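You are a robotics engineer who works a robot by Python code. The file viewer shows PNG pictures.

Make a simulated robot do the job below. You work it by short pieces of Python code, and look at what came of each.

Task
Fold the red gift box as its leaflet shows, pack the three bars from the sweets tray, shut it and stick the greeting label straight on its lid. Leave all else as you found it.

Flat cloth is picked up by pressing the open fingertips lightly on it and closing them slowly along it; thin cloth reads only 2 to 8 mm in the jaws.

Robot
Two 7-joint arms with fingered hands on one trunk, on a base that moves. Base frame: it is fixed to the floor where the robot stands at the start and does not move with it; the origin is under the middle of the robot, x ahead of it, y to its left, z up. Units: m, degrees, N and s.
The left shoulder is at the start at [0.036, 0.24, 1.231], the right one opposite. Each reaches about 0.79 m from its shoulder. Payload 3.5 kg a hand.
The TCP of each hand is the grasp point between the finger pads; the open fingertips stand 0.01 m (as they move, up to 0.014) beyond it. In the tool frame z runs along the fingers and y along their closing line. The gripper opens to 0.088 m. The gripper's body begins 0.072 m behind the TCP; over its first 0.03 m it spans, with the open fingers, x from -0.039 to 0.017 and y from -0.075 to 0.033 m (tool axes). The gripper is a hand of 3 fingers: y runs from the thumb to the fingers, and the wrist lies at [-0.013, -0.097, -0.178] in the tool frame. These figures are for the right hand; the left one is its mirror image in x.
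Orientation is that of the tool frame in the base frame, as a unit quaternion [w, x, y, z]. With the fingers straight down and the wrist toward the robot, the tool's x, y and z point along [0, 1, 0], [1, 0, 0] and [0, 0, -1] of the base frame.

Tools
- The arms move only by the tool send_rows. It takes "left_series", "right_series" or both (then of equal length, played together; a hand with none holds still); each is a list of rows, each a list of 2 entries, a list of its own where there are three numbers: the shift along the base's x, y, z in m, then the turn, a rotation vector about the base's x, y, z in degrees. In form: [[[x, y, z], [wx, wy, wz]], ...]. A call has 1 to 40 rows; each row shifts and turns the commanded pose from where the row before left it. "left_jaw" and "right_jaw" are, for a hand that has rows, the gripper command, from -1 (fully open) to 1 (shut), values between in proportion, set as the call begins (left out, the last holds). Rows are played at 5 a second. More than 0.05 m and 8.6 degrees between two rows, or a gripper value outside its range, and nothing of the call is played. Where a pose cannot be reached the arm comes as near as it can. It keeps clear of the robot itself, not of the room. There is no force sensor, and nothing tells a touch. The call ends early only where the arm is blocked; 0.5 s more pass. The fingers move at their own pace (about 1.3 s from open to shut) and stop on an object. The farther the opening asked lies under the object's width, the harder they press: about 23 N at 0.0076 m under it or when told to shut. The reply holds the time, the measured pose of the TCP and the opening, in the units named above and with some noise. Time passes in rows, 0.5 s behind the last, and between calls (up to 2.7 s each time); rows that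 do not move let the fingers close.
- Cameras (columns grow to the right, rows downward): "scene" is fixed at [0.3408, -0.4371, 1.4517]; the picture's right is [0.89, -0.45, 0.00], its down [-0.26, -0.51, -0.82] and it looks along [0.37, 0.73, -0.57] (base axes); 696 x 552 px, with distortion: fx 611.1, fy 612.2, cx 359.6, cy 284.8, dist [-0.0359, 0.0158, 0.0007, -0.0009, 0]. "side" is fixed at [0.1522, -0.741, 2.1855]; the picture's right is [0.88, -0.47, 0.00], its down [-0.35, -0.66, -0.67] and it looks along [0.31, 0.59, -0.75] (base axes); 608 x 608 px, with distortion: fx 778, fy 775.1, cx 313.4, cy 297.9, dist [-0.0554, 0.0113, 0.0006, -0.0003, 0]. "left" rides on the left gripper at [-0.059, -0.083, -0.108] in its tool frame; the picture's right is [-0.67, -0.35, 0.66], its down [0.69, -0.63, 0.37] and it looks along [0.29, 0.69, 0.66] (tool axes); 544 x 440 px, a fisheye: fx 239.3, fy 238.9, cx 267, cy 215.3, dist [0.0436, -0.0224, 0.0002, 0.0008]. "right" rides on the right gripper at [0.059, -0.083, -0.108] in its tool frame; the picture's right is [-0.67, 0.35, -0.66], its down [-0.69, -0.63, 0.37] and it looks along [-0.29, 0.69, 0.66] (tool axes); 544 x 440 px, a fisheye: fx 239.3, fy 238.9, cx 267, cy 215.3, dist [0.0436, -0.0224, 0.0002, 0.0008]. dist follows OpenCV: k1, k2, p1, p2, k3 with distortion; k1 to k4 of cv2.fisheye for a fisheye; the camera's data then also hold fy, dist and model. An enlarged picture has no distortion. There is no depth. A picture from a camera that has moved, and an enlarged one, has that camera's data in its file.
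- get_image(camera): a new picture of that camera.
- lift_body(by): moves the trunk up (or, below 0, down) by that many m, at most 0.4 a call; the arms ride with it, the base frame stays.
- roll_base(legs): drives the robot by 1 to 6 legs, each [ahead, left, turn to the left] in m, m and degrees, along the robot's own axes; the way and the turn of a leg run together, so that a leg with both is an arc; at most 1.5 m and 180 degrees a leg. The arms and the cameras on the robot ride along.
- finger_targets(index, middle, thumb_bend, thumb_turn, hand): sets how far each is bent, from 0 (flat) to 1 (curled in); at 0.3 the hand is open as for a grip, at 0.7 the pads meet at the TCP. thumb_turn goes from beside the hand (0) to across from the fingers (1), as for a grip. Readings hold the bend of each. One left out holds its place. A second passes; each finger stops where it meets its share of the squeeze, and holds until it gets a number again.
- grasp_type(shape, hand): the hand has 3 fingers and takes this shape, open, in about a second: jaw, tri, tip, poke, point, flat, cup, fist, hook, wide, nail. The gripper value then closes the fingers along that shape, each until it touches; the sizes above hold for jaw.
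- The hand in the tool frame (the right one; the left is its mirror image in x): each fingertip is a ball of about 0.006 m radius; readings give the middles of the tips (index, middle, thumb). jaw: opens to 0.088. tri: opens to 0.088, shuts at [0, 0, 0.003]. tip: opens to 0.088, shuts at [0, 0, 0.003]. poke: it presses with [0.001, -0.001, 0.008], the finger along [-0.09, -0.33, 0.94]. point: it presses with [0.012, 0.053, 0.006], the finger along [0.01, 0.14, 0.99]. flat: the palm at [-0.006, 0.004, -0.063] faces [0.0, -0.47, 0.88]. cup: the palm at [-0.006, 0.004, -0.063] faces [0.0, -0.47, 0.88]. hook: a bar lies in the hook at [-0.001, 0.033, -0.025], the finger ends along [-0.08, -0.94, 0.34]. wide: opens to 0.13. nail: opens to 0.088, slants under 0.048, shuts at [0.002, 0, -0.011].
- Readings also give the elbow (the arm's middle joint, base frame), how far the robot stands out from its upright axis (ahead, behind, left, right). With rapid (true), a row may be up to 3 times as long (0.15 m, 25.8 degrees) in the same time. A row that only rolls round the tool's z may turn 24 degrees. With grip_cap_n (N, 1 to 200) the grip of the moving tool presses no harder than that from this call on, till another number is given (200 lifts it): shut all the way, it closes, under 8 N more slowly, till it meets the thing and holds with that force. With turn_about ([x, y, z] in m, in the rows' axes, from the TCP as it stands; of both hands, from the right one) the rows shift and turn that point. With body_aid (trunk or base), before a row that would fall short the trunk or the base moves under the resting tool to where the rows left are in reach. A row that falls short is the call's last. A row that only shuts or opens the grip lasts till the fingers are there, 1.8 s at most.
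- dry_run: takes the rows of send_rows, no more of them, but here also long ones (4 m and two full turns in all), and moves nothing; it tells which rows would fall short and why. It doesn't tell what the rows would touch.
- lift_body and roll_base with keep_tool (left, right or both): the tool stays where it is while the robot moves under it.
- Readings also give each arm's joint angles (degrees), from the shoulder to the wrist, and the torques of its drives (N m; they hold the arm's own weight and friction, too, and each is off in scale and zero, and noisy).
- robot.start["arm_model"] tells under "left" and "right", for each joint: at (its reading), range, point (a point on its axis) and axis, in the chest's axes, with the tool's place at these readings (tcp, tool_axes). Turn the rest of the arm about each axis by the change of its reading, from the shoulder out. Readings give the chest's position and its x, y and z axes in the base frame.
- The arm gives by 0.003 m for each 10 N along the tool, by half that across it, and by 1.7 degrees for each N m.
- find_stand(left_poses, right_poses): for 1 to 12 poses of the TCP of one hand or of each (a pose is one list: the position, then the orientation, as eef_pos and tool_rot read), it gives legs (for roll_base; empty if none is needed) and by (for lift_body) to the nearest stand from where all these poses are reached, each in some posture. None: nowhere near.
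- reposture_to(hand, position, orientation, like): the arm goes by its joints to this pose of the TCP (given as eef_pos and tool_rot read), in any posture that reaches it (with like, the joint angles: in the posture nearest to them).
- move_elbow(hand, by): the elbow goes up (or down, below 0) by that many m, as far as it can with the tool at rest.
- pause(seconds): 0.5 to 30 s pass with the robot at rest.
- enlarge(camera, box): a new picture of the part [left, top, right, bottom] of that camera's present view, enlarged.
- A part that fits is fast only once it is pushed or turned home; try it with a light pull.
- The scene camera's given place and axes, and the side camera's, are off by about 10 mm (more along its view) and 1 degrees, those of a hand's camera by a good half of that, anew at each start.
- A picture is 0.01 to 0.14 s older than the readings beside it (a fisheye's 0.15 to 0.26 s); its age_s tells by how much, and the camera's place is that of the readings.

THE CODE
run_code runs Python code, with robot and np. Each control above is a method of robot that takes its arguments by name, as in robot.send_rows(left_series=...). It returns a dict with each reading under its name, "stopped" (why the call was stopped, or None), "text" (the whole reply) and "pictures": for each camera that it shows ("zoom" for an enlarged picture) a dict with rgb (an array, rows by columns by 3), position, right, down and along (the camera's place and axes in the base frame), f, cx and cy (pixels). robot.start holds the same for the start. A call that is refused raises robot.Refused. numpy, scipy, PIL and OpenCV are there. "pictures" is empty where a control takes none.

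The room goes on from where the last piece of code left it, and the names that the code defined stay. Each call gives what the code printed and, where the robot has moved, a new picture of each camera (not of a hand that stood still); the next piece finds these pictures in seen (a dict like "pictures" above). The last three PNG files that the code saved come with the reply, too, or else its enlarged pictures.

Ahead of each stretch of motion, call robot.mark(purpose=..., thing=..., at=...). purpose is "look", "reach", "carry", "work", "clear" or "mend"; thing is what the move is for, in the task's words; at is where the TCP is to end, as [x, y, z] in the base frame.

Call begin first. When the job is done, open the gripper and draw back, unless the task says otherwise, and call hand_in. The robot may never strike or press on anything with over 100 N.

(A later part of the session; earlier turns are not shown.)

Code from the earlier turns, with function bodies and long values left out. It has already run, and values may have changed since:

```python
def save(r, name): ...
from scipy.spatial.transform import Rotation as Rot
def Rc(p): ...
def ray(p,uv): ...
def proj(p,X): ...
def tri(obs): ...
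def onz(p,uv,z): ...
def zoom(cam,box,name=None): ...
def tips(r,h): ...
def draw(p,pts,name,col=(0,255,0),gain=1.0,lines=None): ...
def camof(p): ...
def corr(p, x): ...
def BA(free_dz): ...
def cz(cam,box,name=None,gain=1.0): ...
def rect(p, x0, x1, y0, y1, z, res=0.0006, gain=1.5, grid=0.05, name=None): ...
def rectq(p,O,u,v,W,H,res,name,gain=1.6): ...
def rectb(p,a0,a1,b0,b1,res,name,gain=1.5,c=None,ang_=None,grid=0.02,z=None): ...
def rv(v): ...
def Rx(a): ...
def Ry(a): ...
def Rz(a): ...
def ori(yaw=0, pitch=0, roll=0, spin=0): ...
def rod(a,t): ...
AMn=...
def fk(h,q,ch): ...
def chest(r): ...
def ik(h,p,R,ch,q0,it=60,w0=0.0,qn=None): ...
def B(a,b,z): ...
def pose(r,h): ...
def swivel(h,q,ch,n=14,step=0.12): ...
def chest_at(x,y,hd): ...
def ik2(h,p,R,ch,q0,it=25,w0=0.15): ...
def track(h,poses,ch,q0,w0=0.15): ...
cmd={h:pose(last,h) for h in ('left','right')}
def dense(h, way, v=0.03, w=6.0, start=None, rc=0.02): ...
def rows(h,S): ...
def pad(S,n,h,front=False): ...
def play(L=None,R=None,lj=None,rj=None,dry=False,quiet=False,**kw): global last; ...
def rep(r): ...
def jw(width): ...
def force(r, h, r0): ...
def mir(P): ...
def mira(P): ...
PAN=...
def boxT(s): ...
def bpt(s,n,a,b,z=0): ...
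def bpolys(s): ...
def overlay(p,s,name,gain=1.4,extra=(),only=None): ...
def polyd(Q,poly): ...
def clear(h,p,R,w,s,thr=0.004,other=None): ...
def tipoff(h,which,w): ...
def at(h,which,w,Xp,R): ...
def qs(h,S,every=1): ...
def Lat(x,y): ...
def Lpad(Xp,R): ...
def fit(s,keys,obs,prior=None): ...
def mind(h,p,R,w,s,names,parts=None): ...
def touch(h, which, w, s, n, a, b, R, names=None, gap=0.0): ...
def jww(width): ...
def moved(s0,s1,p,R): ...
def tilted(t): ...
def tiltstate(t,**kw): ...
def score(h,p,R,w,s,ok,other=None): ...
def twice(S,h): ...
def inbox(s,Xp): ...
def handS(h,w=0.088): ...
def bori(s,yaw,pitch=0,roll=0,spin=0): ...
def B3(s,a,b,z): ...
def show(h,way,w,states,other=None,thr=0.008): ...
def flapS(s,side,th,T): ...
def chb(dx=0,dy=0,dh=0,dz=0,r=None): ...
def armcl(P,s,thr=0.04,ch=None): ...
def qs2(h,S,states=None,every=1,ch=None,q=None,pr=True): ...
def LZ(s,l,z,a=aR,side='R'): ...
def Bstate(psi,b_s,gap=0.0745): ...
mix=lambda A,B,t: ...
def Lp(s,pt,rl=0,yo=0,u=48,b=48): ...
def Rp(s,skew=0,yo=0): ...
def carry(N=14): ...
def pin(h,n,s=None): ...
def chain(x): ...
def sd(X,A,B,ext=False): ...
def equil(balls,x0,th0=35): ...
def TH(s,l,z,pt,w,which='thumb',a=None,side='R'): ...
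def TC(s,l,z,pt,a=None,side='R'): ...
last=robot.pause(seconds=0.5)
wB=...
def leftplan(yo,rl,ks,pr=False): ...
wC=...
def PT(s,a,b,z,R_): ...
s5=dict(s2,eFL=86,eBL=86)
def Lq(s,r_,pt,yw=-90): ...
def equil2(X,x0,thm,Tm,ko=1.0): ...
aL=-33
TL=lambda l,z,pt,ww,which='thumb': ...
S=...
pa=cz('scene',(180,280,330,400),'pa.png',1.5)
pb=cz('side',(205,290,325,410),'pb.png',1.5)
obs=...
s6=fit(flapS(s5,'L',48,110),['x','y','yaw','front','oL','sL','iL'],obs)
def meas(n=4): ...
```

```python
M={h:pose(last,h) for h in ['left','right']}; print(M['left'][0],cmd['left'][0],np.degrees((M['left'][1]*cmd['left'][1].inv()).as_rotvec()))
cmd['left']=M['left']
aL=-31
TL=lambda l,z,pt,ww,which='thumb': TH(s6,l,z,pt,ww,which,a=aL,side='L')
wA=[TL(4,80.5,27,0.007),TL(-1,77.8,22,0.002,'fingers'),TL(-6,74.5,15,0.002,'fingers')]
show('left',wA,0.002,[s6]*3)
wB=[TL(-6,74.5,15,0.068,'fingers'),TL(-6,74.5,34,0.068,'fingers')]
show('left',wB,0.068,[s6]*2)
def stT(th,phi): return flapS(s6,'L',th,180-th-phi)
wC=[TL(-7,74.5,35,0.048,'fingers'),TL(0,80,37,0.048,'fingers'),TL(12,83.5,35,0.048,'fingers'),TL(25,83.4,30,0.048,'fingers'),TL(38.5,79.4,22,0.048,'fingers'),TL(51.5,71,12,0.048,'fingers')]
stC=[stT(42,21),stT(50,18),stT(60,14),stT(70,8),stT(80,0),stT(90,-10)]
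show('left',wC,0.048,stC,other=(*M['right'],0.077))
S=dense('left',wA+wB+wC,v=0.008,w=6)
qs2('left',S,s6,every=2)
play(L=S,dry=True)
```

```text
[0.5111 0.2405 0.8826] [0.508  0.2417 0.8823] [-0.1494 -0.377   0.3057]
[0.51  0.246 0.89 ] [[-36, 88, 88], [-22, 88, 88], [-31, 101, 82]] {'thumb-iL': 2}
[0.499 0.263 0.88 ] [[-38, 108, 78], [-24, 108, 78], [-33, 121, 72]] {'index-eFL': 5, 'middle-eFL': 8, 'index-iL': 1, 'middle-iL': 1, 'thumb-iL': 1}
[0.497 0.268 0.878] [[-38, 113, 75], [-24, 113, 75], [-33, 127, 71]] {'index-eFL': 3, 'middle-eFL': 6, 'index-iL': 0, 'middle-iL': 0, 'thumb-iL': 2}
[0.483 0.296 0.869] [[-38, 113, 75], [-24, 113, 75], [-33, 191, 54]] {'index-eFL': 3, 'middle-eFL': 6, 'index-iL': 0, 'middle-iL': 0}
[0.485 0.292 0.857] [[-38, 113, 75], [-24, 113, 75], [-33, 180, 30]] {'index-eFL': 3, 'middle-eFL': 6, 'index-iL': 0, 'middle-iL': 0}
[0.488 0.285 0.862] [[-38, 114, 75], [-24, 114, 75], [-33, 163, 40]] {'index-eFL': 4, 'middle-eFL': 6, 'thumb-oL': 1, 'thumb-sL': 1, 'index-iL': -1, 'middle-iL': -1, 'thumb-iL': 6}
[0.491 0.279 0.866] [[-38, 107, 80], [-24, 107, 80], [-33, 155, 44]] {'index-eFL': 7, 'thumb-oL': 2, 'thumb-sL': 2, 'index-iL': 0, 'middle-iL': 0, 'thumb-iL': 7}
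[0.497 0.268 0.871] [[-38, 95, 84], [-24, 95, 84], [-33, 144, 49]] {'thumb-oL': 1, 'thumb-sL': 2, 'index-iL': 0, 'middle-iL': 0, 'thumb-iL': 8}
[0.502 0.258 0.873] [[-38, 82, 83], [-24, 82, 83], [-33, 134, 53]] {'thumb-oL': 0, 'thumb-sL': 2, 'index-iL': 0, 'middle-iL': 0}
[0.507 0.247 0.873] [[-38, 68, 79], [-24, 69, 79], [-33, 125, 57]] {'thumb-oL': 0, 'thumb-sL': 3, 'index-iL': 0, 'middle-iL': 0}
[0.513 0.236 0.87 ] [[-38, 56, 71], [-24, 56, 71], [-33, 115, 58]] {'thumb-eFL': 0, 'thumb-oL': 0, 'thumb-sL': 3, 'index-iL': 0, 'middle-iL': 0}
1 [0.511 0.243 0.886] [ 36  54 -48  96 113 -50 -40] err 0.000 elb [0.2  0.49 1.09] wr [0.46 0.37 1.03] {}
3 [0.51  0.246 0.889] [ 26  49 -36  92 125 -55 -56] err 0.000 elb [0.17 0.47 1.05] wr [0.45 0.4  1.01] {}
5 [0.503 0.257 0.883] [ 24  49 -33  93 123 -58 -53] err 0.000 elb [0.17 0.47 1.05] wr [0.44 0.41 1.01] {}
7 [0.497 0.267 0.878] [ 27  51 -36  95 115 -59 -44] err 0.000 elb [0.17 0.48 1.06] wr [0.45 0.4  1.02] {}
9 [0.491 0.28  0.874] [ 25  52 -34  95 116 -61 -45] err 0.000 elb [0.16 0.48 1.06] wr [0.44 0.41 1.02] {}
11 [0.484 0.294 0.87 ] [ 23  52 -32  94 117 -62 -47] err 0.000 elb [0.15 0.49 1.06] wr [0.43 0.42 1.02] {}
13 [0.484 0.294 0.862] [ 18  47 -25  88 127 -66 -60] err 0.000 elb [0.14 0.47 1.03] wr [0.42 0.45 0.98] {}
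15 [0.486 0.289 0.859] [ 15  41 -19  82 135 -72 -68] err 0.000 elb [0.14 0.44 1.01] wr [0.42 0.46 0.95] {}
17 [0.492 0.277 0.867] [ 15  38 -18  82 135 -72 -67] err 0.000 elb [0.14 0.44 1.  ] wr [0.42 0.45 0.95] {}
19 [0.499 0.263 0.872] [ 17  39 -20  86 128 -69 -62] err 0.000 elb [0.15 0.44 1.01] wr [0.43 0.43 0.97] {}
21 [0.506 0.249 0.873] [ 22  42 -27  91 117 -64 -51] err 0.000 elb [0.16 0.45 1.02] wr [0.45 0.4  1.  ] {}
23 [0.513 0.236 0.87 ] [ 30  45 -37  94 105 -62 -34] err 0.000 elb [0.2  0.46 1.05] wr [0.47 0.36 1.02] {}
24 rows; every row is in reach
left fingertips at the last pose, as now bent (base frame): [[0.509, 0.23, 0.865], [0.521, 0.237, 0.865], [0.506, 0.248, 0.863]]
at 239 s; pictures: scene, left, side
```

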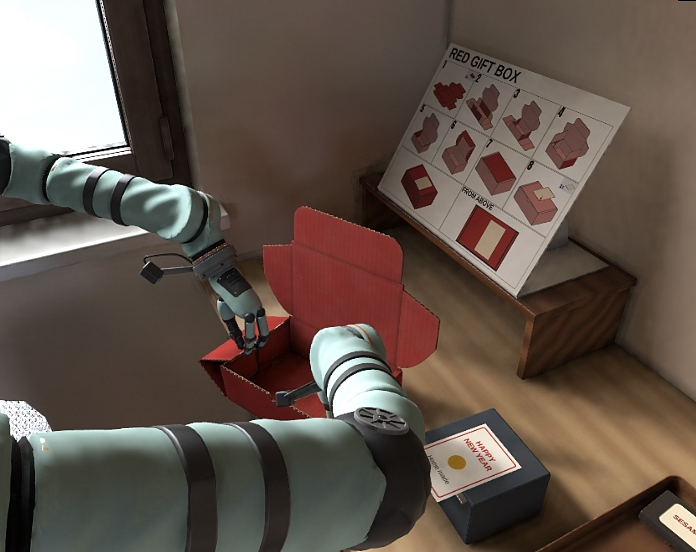

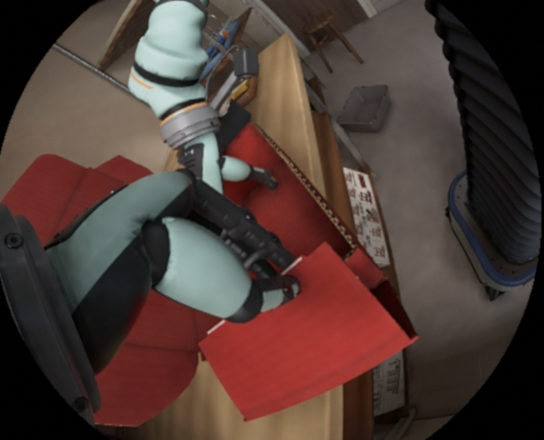

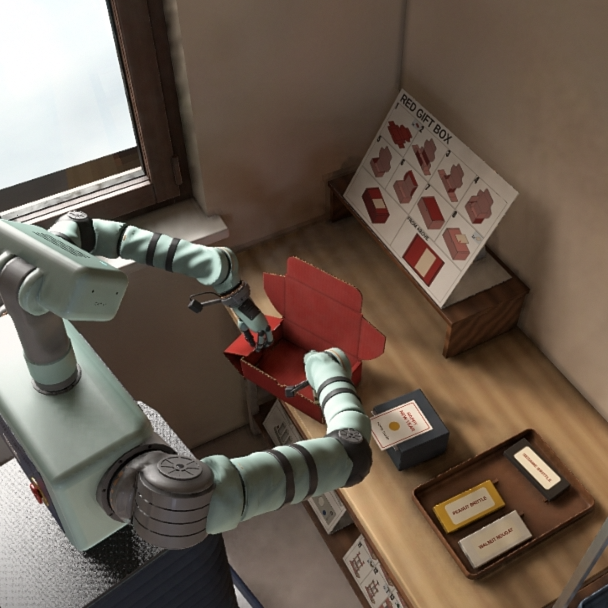

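```python
wA=[TL(4,80.0,28,0.007),TL(-1,77.5,23,0.002,'fingers'),TL(-7,74.3,16,0.002,'fingers')]
robot.mark(purpose='work',thing='left inner flap of the gift box',at=[float(x) for x in wA[-1][0]])
r=play(L=dense('left',wA,v=0.007,w=6.5))
print([inbox(s6,t) for t in tips(last,'left')],last['left_bend'])
pa=cz('scene',(170,280,320,400),'pa.png',1.5)
pb=cz('side',(200,290,320,410),'pb.png',1.5)
```

```text
left p [0.495  0.2686 0.876 ] err mm [-1.5 -0.  -1.2] deg [ 0.   0.1 -0.1] w 0.0056 elb [0.1842, 0.502, 1.0956] q [ 34  58 -49  96 122 -48 -51]
right p [0.5946 0.1445 0.8111] err mm [2.8 4.4 5.9] deg [ 3.4 -1.5  0.1] w 0.0771 elb [0.4747, -0.2002, 1.1041] q [ 65  23 -84  67  79 -33   8]
[array([-39., 114.,  74.]), array([-26., 112.,  74.]), array([-34., 131.,  68.])] [0.67, 0.67, 0.68, 1.0]
at 242 s; pictures: scene, left, side, pa.png, pb.png
```

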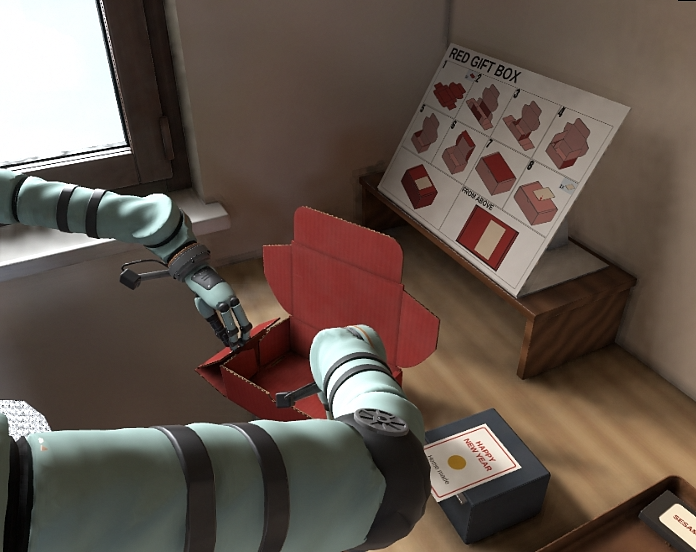

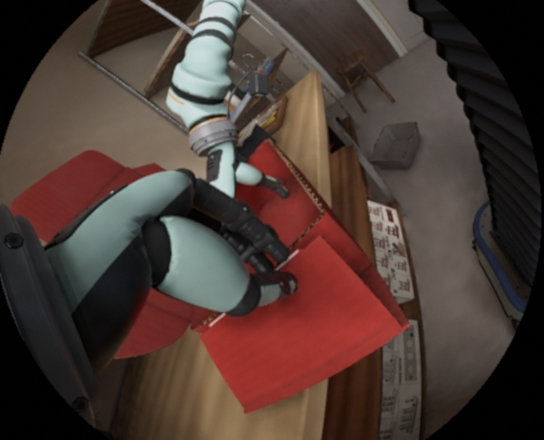

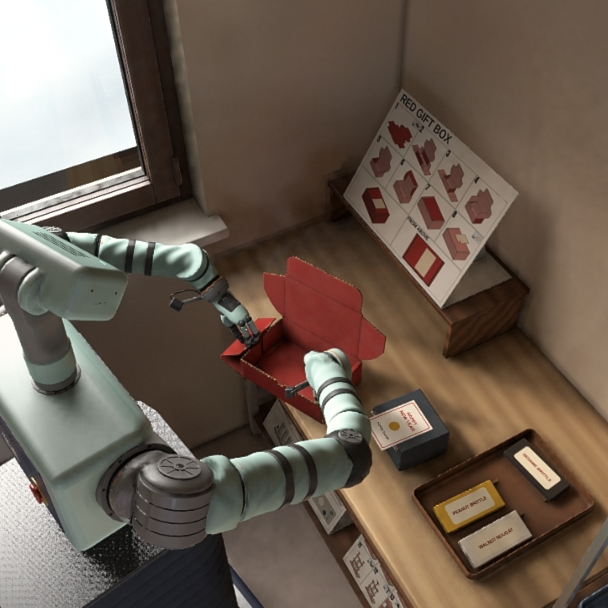

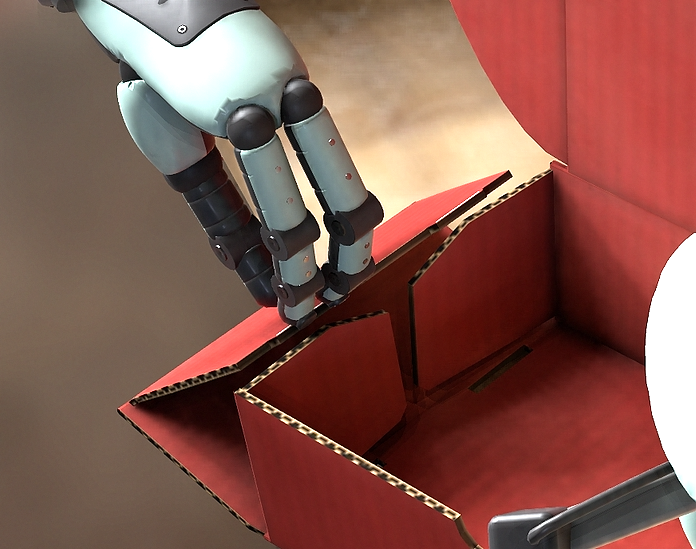

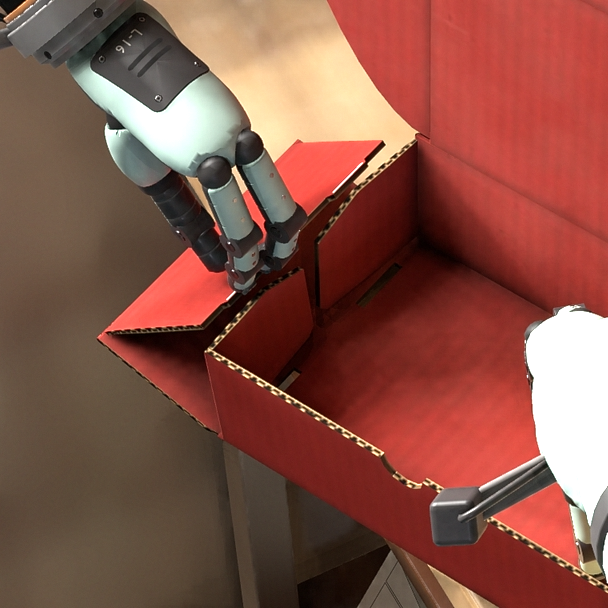

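```python
obs=[(pa,'oL',(-70.5,175),(118,411)),(pa,'iL',(-63,247.5),(236,368)),(pa,'iL',(63,247.5),(510,173)),(pa,'front',(-137,105.7),(237,393)),(pa,'floor',(-70,107),(266,535)),(pa,'iL',(-66,181.5),(132,404)),
(pb,'oL',(-70.5,175),(98,338)),(pb,'iL',(-63,247.5),(203,327)),(pb,'iL',(63,247.5),(383,143)),(pb,'front',(-137,105.7),(207,352)),(pb,'floor',(-70,107),(221,436)),(pb,'iL',(-66,181.5),(107,332))]
s7=fit(s6,['x','y','yaw','front','oL','sL','iL'],obs)
for n,ab in [('oL',(-33,175)),('sL',(-33,181.5)),('iL',(-33,247.5))]: print(n,inbox(s7,bpt(s7,n,*ab)))
print([inbox(s7,t) for t in tips(last,'left')])
Tf=boxT(s7)['iL']; print(np.round((tips(last,'left')-Tf[1])@Tf[0]*1000,1))
overlay(pb,s7,'ob.png',extra=list(tips(last,'left')))
pl=cz('left',(200,200,360,340),'pl.png',1.2)
pc=cz('scene',(210,320,270,368),'pc.png',1.8)
```

```text
{'x': 0.5801, 'y': 0.1745, 'yaw': 27.0, 'front': 86.5, 'oL': 17.4, 'sL': 104.1, 'iL': 22.5} res [ 2  4  3  0 -2  0 -2 -3 -1  5  2 -5  1  4  0  1 -1 -1 -3 -3 -2  2  4 -1]
oL [-33. 172.  20.]
sL [-33. 168.  26.]
iL [-33. 115.  65.]
[array([-38., 114.,  74.]), array([-25., 112.,  74.]), array([-32., 131.,  68.])]
[[-38.2 253.9  -6.7]
 [-24.7 255.2  -5.6]
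 [-32.2 236.6 -12.1]]
at 245 s; pictures: ob.png, pl.png, pc.png
```

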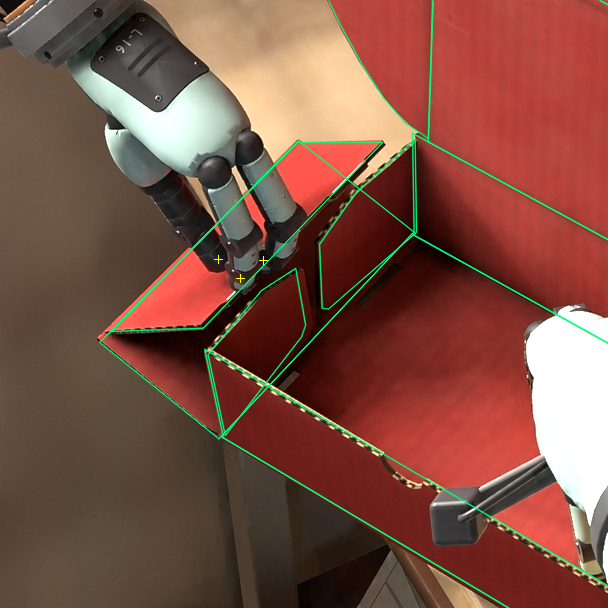

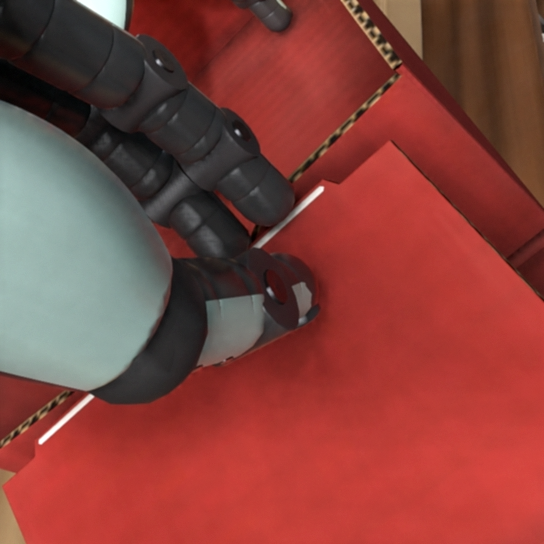

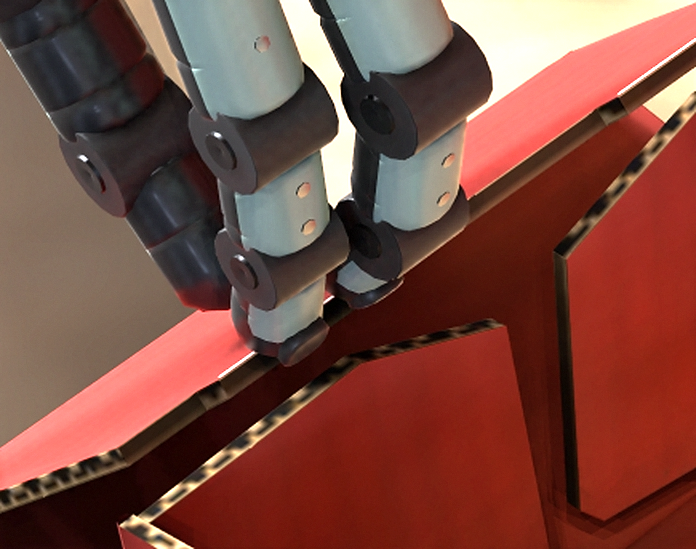

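```python
def eqs(X,th0,mu,thr_,Tm,side=+1):
    # contact ball at X; flap slides inward (side=+1) under it against friction mu; one hinge angle for both spine creases
    from scipy.optimize import brentq
    def geo(th):
        def g(T):
            P=chain([th,T/2,T/2]); return sd(np.array(X,float),P[2],P[3])[0]-7.35
        T=brentq(g,60,179); P=chain([th,T/2,T/2]); return T,P
    def mom(th):
        T,P=geo(th); u=(P[3]-P[2])/66; n=np.array([-u[1],u[0]]); t=sd(np.array(X,float),P[2],P[3])[1]; c=P[2]+u*t
        Tmx=max(T,Tm); Ms=156*np.radians(T/2-Tmx/4)
        d=-n-side*mu*u; cr=lambda a,b:-(a[0]*b[1]-a[1]*b[0])
        F=Ms/cr(c-(P[1]+P[2])/2,d)
        return F*cr(c,d)-167*np.radians(th-max(thr_,th/2)+3*side)
    ths=np.arange(5,75,1.); m=[]
    for t in ths:
        try: m.append(mom(t))
        except Exception: m.append(np.nan)
    m=np.array(m); i=np.where((m[:-1]>0)&(m[1:]<=0))[0]
    if not len(i): return None
    th=ths[i[0]]; T,P=geo(th); return dict(th=th,T=round(T),phi=round(180-th-T),r=round(sd(np.array(X,float),P[2],P[3])[1]),tip=np.round(P[3]))
for thr_ in [18,22,26,30]:
    print(thr_,eqs((5,80),40,0.2,thr_,118,1),eqs((5,80),40,0.2,thr_,118,-1))
for X in [(-24,66),(-24,72),(-20,72),(-16,72),(-16,76),(-12,76),(-8,78),(-8,82),(-4,80)]:
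    print(X,eqs(X,30,0.2,25,127,1),eqs(X,30,0.0,25,127,1))
print(np.degrees(AMn['left']['rng']))
```

```text
18 {'th': np.float64(26.0), 'T': 126, 'phi': 28, 'r': 79, 'tip': array([-3., 67.])} {'th': np.float64(45.0), 'T': 116, 'phi': 19, 'r': 57, 'tip': array([16., 76.])}
22 {'th': np.float64(29.0), 'T': 124, 'phi': 27, 'r': 76, 'tip': array([-0., 69.])} {'th': np.float64(45.0), 'T': 116, 'phi': 19, 'r': 57, 'tip': array([16., 76.])}
26 {'th': np.float64(33.0), 'T': 122, 'phi': 25, 'r': 71, 'tip': array([ 3., 71.])} {'th': np.float64(48.0), 'T': 114, 'phi': 18, 'r': 54, 'tip': array([19., 77.])}
30 {'th': np.float64(36.0), 'T': 121, 'phi': 23, 'r': 68, 'tip': array([ 6., 73.])} {'th': np.float64(52.0), 'T': 112, 'phi': 16, 'r': 49, 'tip': array([24., 78.])}
(-24, 66) {'th': np.float64(23.0), 'T': 125, 'phi': 32, 'r': 51, 'tip': array([-7., 68.])} {'th': np.float64(28.0), 'T': 124, 'phi': 28, 'r': 45, 'tip': array([-2., 70.])}
(-24, 72) {'th': np.float64(26.0), 'T': 119, 'phi': 35, 'r': 51, 'tip': array([-8., 74.])} {'th': np.float64(31.0), 'T': 117, 'phi': 32, 'r': 45, 'tip': array([-3., 77.])}
(-20, 72) {'th': np.float64(26.0), 'T': 121, 'phi': 33, 'r': 54, 'tip': array([-6., 72.])} {'th': np.float64(31.0), 'T': 119, 'phi': 30, 'r': 48, 'tip': array([-1., 74.])}
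(-16, 72) {'th': np.float64(26.0), 'T': 123, 'phi': 31, 'r': 57, 'tip': array([-5., 70.])} {'th': np.float64(31.0), 'T': 121, 'phi': 28, 'r': 51, 'tip': array([ 0., 72.])}
(-16, 76) {'th': np.float64(28.0), 'T': 119, 'phi': 33, 'r': 58, 'tip': array([-5., 74.])} {'th': np.float64(33.0), 'T': 117, 'phi': 30, 'r': 52, 'tip': array([ 0., 77.])}
(-12, 76) {'th': np.float64(28.0), 'T': 121, 'phi': 31, 'r': 61, 'tip': array([-4., 72.])} {'th': np.float64(33.0), 'T': 119, 'phi': 28, 'r': 55, 'tip': array([ 1., 75.])}
(-8, 78) {'th': np.float64(29.0), 'T': 121, 'phi': 30, 'r': 64, 'tip': array([-3., 73.])} {'th': np.float64(34.0), 'T': 118, 'phi': 28, 'r': 58, 'tip': array([ 2., 75.])}
(-8, 82) {'th': np.float64(31.0), 'T': 117, 'phi': 32, 'r': 64, 'tip': array([-3., 77.])} {'th': np.float64(35.0), 'T': 114, 'phi': 31, 'r': 59, 'tip': array([ 1., 79.])}
(-4, 80) {'th': np.float64(30.0), 'T': 120, 'phi': 30, 'r': 67, 'tip': array([-1., 73.])} {'th': np.float64(35.0), 'T': 118, 'phi': 27, 'r': 61, 'tip': array([ 3., 76.])}
[[ -66.  170.]
 [ -23.  147.]
 [-147.  147.]
 [   2.  144.]
 [-164.  164.]
 [-164.  164.]
 [-172.  172.]]
at 245 s; pictures: none, as the robot has not moved
```

```python
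TL=lambda l,z,pt,ww,which='thumb': TH(s7,l,z,pt,ww,which,a=aL,side='L')
print([np.round(last and (pose(last,'left')[1].inv().apply(t-pose(last,'left')[0]))*1000,1) for t in tips(last,'left')])
cmd['left']=(pose(last,'left')[0],cmd['left'][1])
wA=[TL(-22.5,64.5,31,0.005),TL(-24,64,50,0.005),TL(-34,59,50,0.005)]
show('left',wA,0.005,[s7]*3)
S=dense('left',wA,v=0.006,w=6.5)
qs2('left',S,s7,every=2)
play(L=S+dense('left',[TL(-19,69,54,0.066,'fingers')],start=S[-1]),dry=True)
```

```text
[array([-5.1,  8.3,  2.5]), array([8.4, 9.8, 3.1]), array([ 0.7, -9.9,  3.4])]
[0.496 0.271 0.874] [[-36, 115, 73], [-22, 115, 73], [-31, 129, 64]] {'index-eFL': 4, 'middle-eFL': 7, 'index-iL': 1, 'middle-iL': 1, 'thumb-iL': 1}
[0.494 0.274 0.875] [[-36, 120, 77], [-22, 120, 77], [-31, 131, 64]] {'index-iL': 6, 'middle-iL': 6, 'thumb-iL': 1}
[0.49  0.283 0.87 ] [[-36, 130, 72], [-22, 130, 72], [-31, 141, 59]] {'index-iL': 8, 'middle-iL': 8, 'thumb-iL': 3}
1 [0.496 0.27  0.874] [ 23  50 -34  90 132 -56 -64] err 0.000 elb [0.16 0.48 1.05] wr [0.43 0.43 0.99] {}
3 [0.495 0.272 0.874] [ 17  42 -23  83 141 -67 -72] err 0.000 elb [0.14 0.45 1.01] wr [0.42 0.44 0.95] {}
5 [0.494 0.275 0.874] [ 15  34 -15  74 150 -79 -77] err 0.000 elb [0.14 0.42 0.99] wr [0.42 0.46 0.91] {}
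7 [0.49  0.283 0.87 ] [ 14  33 -12  73 149 -83 -76] err 0.000 elb [0.14 0.41 0.98] wr [0.41 0.47 0.91] {}
10 rows; every row is in reach
left fingertips at the last pose, as now bent (base frame): [[0.481, 0.285, 0.845], [0.493, 0.292, 0.845], [0.481, 0.298, 0.83]]
at 247 s; pictures: scene, side
```

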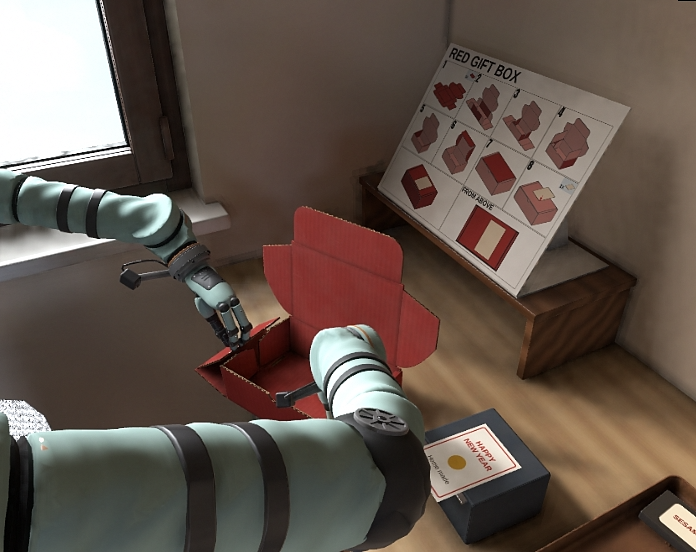

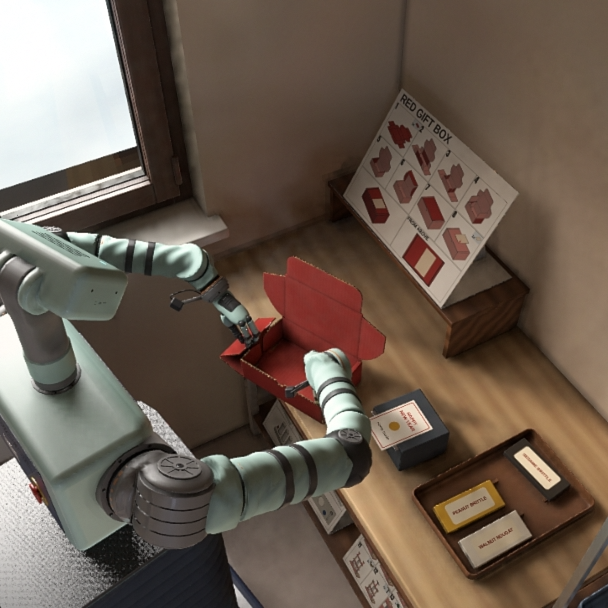

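```python
robot.mark(purpose='mend',thing='left inner flap of the gift box',at=[float(x) for x in wA[-1][0]])
r=play(L=S)
print([inbox(s7,t) for t in tips(last,'left')],last['left_bend'])
pa=cz('scene',(170,280,320,400),'pa.png',1.5)
pb=cz('side',(200,290,320,410),'pb.png',1.5)
```

```text
left p [0.4892 0.2831 0.8699] err mm [-0.7  0.   0.3] deg [ 0.1  0.1 -0.7] w 0.0066 elb [0.1396, 0.4258, 0.994] q [ 15  35 -16  74 152 -81 -78]
right p [0.595  0.1452 0.8102] err mm [3.2 5.1 5. ] deg [ 3.3 -1.5  0.1] w 0.0767 elb [0.4718, -0.196, 1.1069] q [ 65  23 -84  67  80 -33   8]
[array([-37., 131.,  73.]), array([-23., 130.,  73.]), array([-31., 142.,  60.])] [0.67, 0.67, 0.67, 1.0]
at 250 s; pictures: scene, left, side, pa.png, pb.png
```

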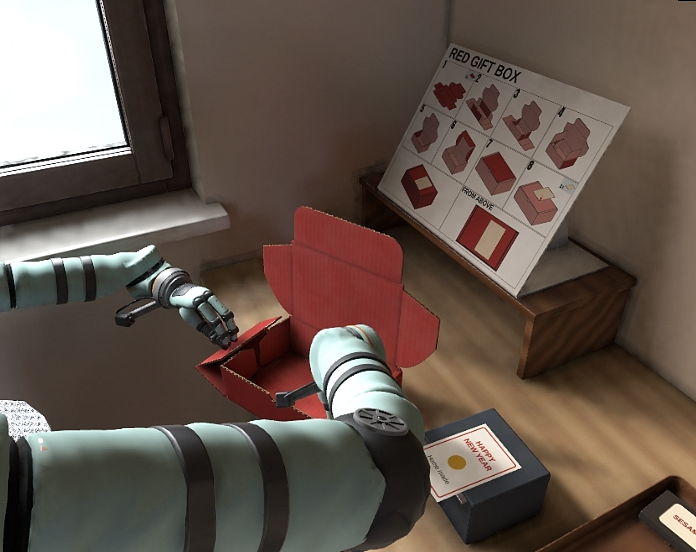

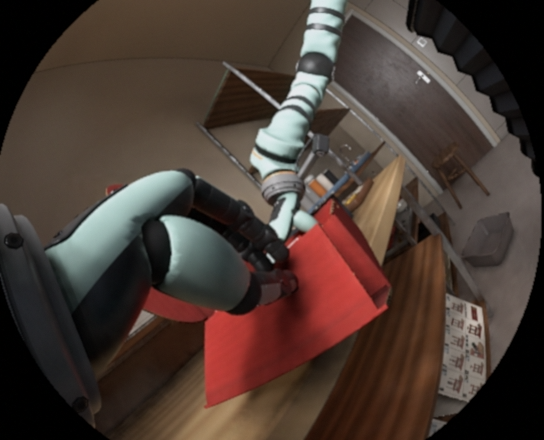

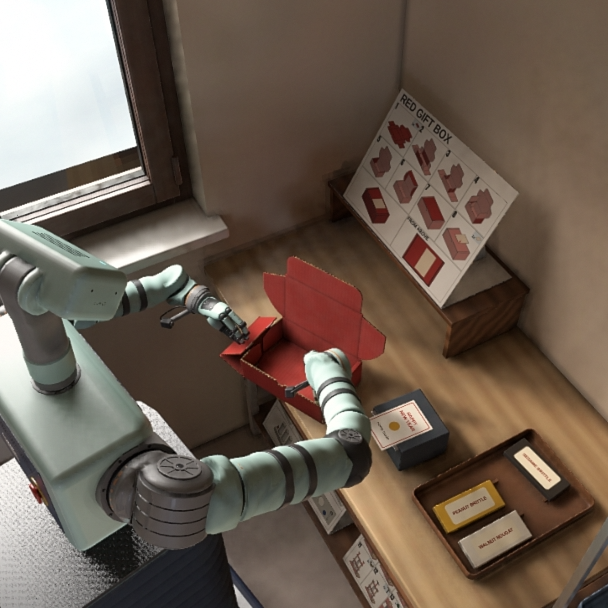

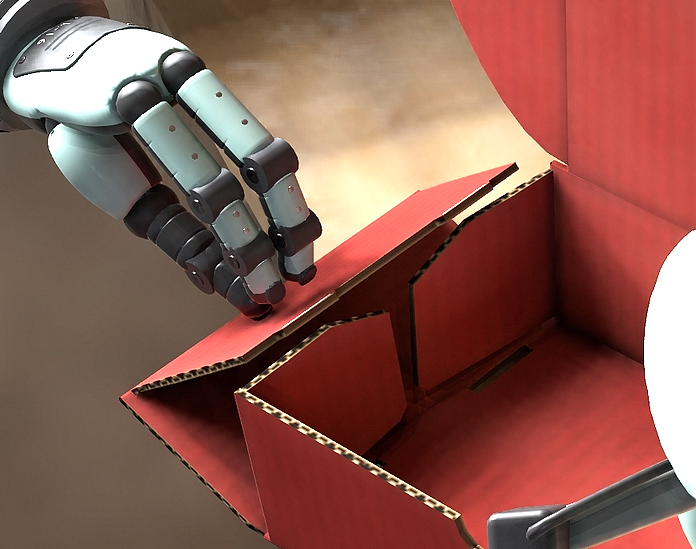

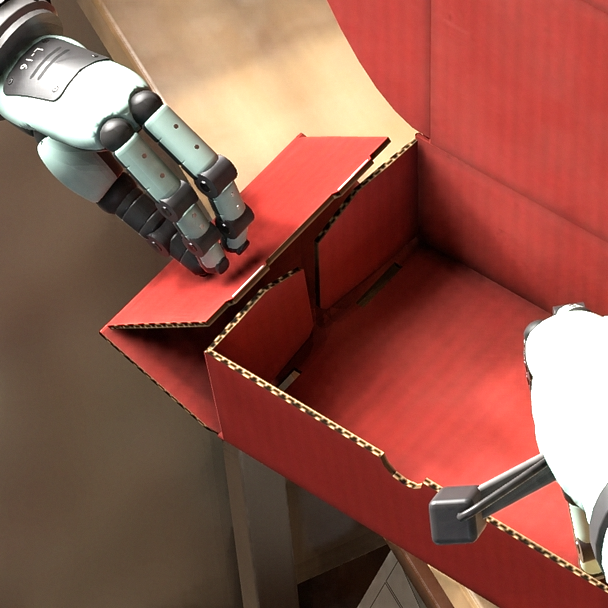

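```python
obs=[(pa,'oL',(-70.5,175),(120,399)),(pa,'iL',(-63,247.5),(242,361)),(pa,'iL',(63,247.5),(517,166)),(pa,'front',(-137,105.7),(237,393)),(pa,'floor',(-70,107),(266,535)),(pa,'iL',(-66,181.5),(134,392)),
(pb,'oL',(-70.5,175),(101,331)),(pb,'iL',(-63,247.5),(208,324)),(pb,'iL',(63,247.5),(389,140)),(pb,'front',(-137,105.7),(207,352)),(pb,'floor',(-70,107),(221,436)),(pb,'iL',(-66,181.5),(110,327))]
s8=fit(s7,['x','y','yaw','front','oL','sL','iL'],obs)
for n,ab in [('oL',(-33,175)),('sL',(-33,181.5)),('iL',(-33,247.5))]: print(n,inbox(s8,bpt(s8,n,*ab)))
Tf=boxT(s8)['iL']; print(np.round((tips(last,'left')-Tf[1])@Tf[0]*1000,1))
TL=lambda l,z,pt,ww,which='thumb': TH(s8,l,z,pt,ww,which,a=aL,side='L')
wB=[TL(-21,68,30,0.005,'fingers'),TL(-21,68,26,0.068,'fingers'),TL(-21,68,50,0.068,'fingers')]
show('left',wB[:1],0.005,[s8]); show('left',wB[1:],0.068,[s8]*2,thr=0.02)
```

```text
{'x': 0.5799, 'y': 0.1742, 'yaw': 26.8, 'front': 86.5, 'oL': 22.3, 'sL': 103.8, 'iL': 18.8} res [ 2  5  2  0 -2  0 -2 -3 -1  5  4 -3  1  5  0  0 -1 -1 -3 -3 -2  1  4 -1]
oL [-33. 170.  26.]
sL [-33. 166.  31.]
iL [-33. 112.  69.]
[[-37.  234.2 -13.8]
 [-23.1 235.2 -13.7]
 [-31.5 217.6  -9.7]]
[0.489 0.282 0.868] [[-38, 128, 68], [-24, 128, 68], [-33, 143, 59]] {'index-iL': 1, 'middle-iL': 1, 'thumb-iL': 3}
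[0.476 0.307 0.855] [[-38, 128, 68], [-24, 128, 68], [-33, 200, 33]] {'index-eFL': 14, 'middle-eFL': 14, 'index-iL': 1, 'middle-iL': 1}
[0.48  0.299 0.841] [[-38, 128, 68], [-24, 128, 68], [-33, 180, 6]] {'index-eFL': 14, 'middle-eFL': 14, 'thumb-oL': 13, 'thumb-sL': 13, 'index-iL': 1, 'middle-iL': 1, 'thumb-iL': 19}
at 250 s; pictures: none, as the robot has not moved
```

```python
w1=[TL(-24,68,28,0.005,'fingers')]
S1=dense('left',w1,v=0.008,w=7.3)
w2=[TL(-24,68,27,0.064,'fingers'),TL(-23,68.5,53,0.064,'fingers')]
S2=dense('left',w2[:1],v=0.0076,start=S1[-1])+dense('left',w2[1:],v=0.008,w=6.6,start=w2[0])
show('left',w2,0.064,[s8]*2,thr=0.02); print(len(S1),len(S2))
robot.mark(purpose='work',thing='left side wall of the gift box',at=[float(x) for x in w2[-1][0]])
r=play(L=S1,quiet=True)
print([inbox(s8,t) for t in tips(last,'left')],last['left_bend'])
r=play(L=S2,lj=jw(0.064))
print([inbox(s8,t) for t in tips(last,'left')],last['left_bend'])
pa=cz('scene',(170,280,320,400),'pa.png',1.5)
pb=cz('side',(200,290,320,410),'pb.png',1.5)
```

```text
[0.475 0.308 0.855] [[-38, 131, 68], [-24, 131, 68], [-33, 199, 33]] {'index-eFL': 17, 'middle-eFL': 17, 'index-iL': 3, 'middle-iL': 3}
[0.48  0.298 0.842] [[-38, 130, 68], [-24, 130, 68], [-33, 176, 7]] {'index-eFL': 16, 'middle-eFL': 16, 'thumb-oL': 10, 'thumb-sL': 10, 'index-iL': 3, 'middle-iL': 3, 'thumb-iL': 17}
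4 8
[array([-38., 132.,  69.]), array([-24., 131.,  69.]), array([-32., 148.,  59.])] [0.67, 0.67, 0.67, 1.0]
left p [0.4816 0.2976 0.841 ] err mm [ 1.3 -0.4 -0.8] deg [-0.1 -0.3 -0.5] w 0.0645 elb [0.1479, 0.4059, 0.9764] q [ 15  30 -10  63 155 -93 -80]
right p [0.5951 0.1452 0.8103] err mm [3.3 5.1 5.1] deg [ 3.4 -1.6  0.1] w 0.0769 elb [0.4757, -0.1946, 1.1054] q [ 65  23 -84  68  79 -33   8]
[array([-37., 130.,  68.]), array([-23., 129.,  68.]), array([-32., 175.,   5.])] [0.41, 0.41, 0.39, 0.99]
at 254 s; pictures: scene, left, side, pa.png, pb.png
```

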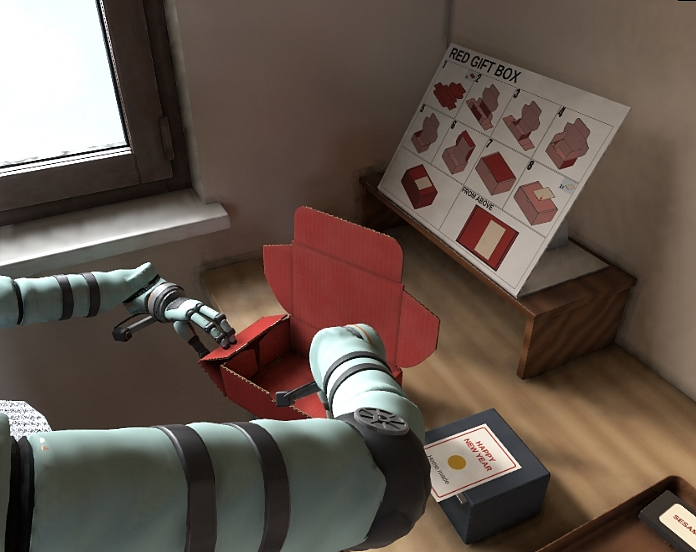

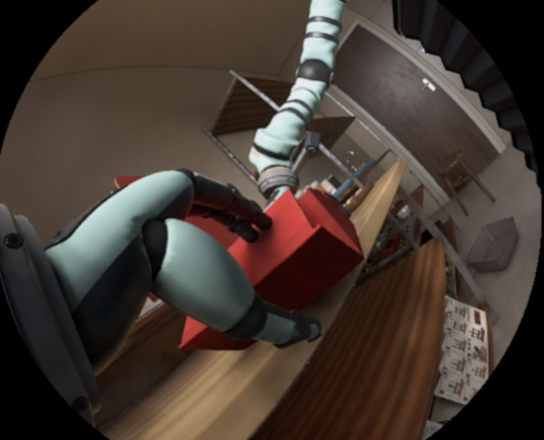

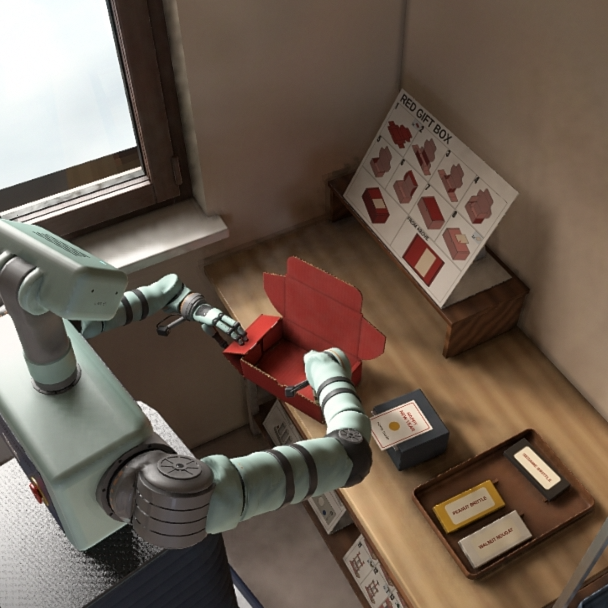

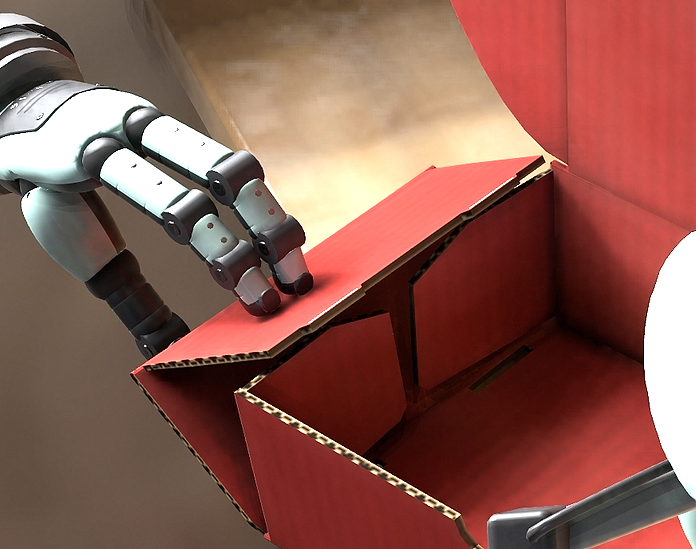

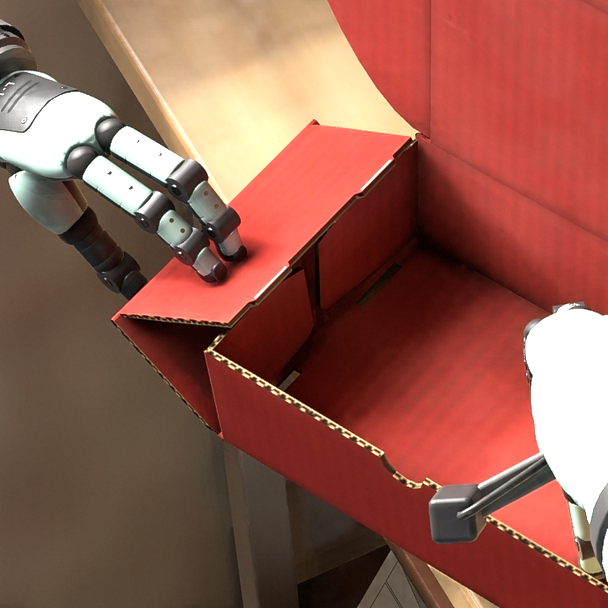

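```python
obs=[(pa,'oL',(-70.5,175),(131,373)),(pa,'iL',(-63,247.5),(268,355)),(pa,'iL',(63,247.5),(543,158)),(pa,'front',(-137,105.7),(237,393)),(pa,'floor',(-70,107),(266,535)),(pa,'iL',(-66,181.5),(146,366)),
(pb,'oL',(-70.5,175),(113,319)),(pb,'iL',(-63,247.5),(227,323)),(pb,'iL',(63,247.5),(411,138)),(pb,'front',(-137,105.7),(207,352)),(pb,'floor',(-70,107),(221,436)),(pb,'iL',(-66,181.5),(122,316))]
s9=fit(s8,['x','y','yaw','front','oL','sL','iL'],obs)
for n,ab in [('oL',(-33,175)),('sL',(-33,181.5)),('iL',(-33,247.5))]: print(n,inbox(s9,bpt(s9,n,*ab)))
Tf=boxT(s9)['iL']; print(np.round((tips(last,'left')-Tf[1])@Tf[0]*1000,1))
TL=lambda l,z,pt,ww,which='thumb': TH(s9,l,z,pt,ww,which,a=aL,side='L')
from scipy.optimize import brentq
def cfg(th,phi,q,w,gf=9.0):
    T=180-th-phi; P=chain([th,T/2,T/2]); d=P[1]/68; n=np.array([-d[1],d[0]]); X=d*(68-q)+7.35*n
    u=(P[3]-P[2])/66; m=np.array([-u[1],u[0]]); D=w*1000+12.4
    r_=brentq(lambda r_:np.linalg.norm(P[2]+u*r_+gf*m-X)-D,10,90); F=P[2]+u*r_+gf*m
    return X,F,np.degrees(np.arctan2(*(F-X)[::-1])),r_
wC=[];stC=[]
for th,phi,q in [(40,24,10),(50,19,11),(60,14,12),(70,8,12),(80,0,13),(90,-12,14)]:
    X,F,pt,r_=cfg(th,phi,q,0.046); print(th,phi,np.round(X),np.round(F),round(pt),round(r_))
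    wC.append(TL(X[0],X[1],pt,0.046)); stC.append(flapS(s9,'L',th,180-th-phi))
show('left',wC,0.046,stC,other=(*pose(last,'right'),0.077))
```

```text
{'x': 0.5801, 'y': 0.1741, 'yaw': 26.5, 'front': 86.0, 'oL': 35.7, 'sL': 92.0, 'iL': 23.1} res [ 2  7  0  0 -2  1 -3 -4  1  3  4 -1  0  4  1  1 -1  0 -3 -4 -1  0  4 -3]
oL [-33. 162.  40.]
sL [-33. 158.  45.]
iL [-33. 101.  77.]
[[-37.8 217.5  -6. ]
 [-23.5 217.6  -5.8]
 [-32.8 147.1  26.1]]
40 24 [-49.  32.] [-13.  77.] 51 46
50 19 [-42.  39.] [-2. 82.] 47 45
60 14 [-34.  45.] [ 9. 84.] 42 44
70 8 [-26.  50.] [21. 84.] 36 43
80 0 [-17.  53.] [34. 81.] 29 42
90 -12 [-7. 54.] [48. 72.] 18 42
[0.49  0.286 0.858] [[-36, 120, 77], [-22, 120, 77], [-31, 156, 32]] {'thumb-oL': 0, 'thumb-sL': 1, 'index-iL': 2, 'middle-iL': 2, 'thumb-iL': 7}
[0.494 0.278 0.864] [[-36, 109, 82], [-22, 109, 82], [-31, 149, 39]] {'thumb-oL': 0, 'thumb-sL': 2, 'index-iL': 2, 'middle-iL': 2}
[0.498 0.269 0.869] [[-36, 98, 84], [-22, 98, 84], [-31, 141, 45]] {'thumb-oL': 0, 'thumb-sL': 3, 'index-iL': 2, 'middle-iL': 2}
[0.503 0.26  0.872] [[-36, 86, 84], [-22, 86, 84], [-31, 133, 50]] {'thumb-oL': 0, 'thumb-sL': 4, 'index-iL': 2, 'middle-iL': 2}
[0.508 0.249 0.872] [[-36, 73, 81], [-22, 73, 81], [-31, 124, 53]] {'thumb-oL': 0, 'thumb-sL': 5, 'index-iL': 2, 'middle-iL': 2}
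[0.513 0.239 0.868] [[-36, 59, 72], [-22, 59, 72], [-31, 114, 54]] {'thumb-eFL': 0, 'thumb-oL': 0, 'thumb-sL': 5, 'index-iL': 2, 'middle-iL': 2}
at 254 s; pictures: none, as the robot has not moved
```

```python
wC=[]
for th,phi,q in [(40,25,10),(50,20,11),(60,15,12),(70,8,12),(80,-2,13),(89.5,-18,14)]:
    X,F,pt,r_=cfg(th,phi,q,0.046,7.35); print(th,phi,np.round(X),np.round(F),round(pt),round(r_))
    wC.append(TL(X[0],X[1],pt,0.046))
S=dense('left',wC,v=0.007,w=5)
print(len(S))
robot.mark(purpose='work',thing='left side wall of the gift box',at=[float(x) for x in wC[-1][0]])
r=play(L=S,lj=jw(0.046))
print([inbox(s9,t) for t in tips(last,'left')],last['left_bend'])
pa=cz('scene',(180,280,330,400),'pa.png',1.5)
pb=cz('side',(205,290,325,410),'pb.png',1.5)
```

```text
40 25 [-49.  32.] [-12.  77.] 50 47
50 20 [-42.  39.] [-2. 81.] 46 46
60 15 [-34.  45.] [ 9. 83.] 41 44
70 8 [-26.  50.] [22. 83.] 34 44
80 -2 [-17.  53.] [36. 78.] 25 43
89.5 -18 [-8. 54.] [50. 65.] 11 45
13
left p [0.5143 0.238  0.8645] err mm [0.6 0.1 0.1] deg [ 0.1 -0.  -0.1] w 0.041 elb [0.1946, 0.4365, 1.0197] q [ 26  38 -28  94 100 -73 -31]
right p [0.5952 0.1453 0.8106] err mm [3.4 5.2 5.4] deg [ 3.4 -1.6  0.1] w 0.0771 elb [0.4703, -0.1992, 1.1023] q [ 65  23 -84  67  79 -33   8]
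[array([-36.,  61.,  65.]), array([-22.,  61.,  65.]), array([-30., 114.,  55.])] [0.52, 0.53, 0.5, 1.0]
at 258 s; pictures: scene, left, side, pa.png, pb.png
```

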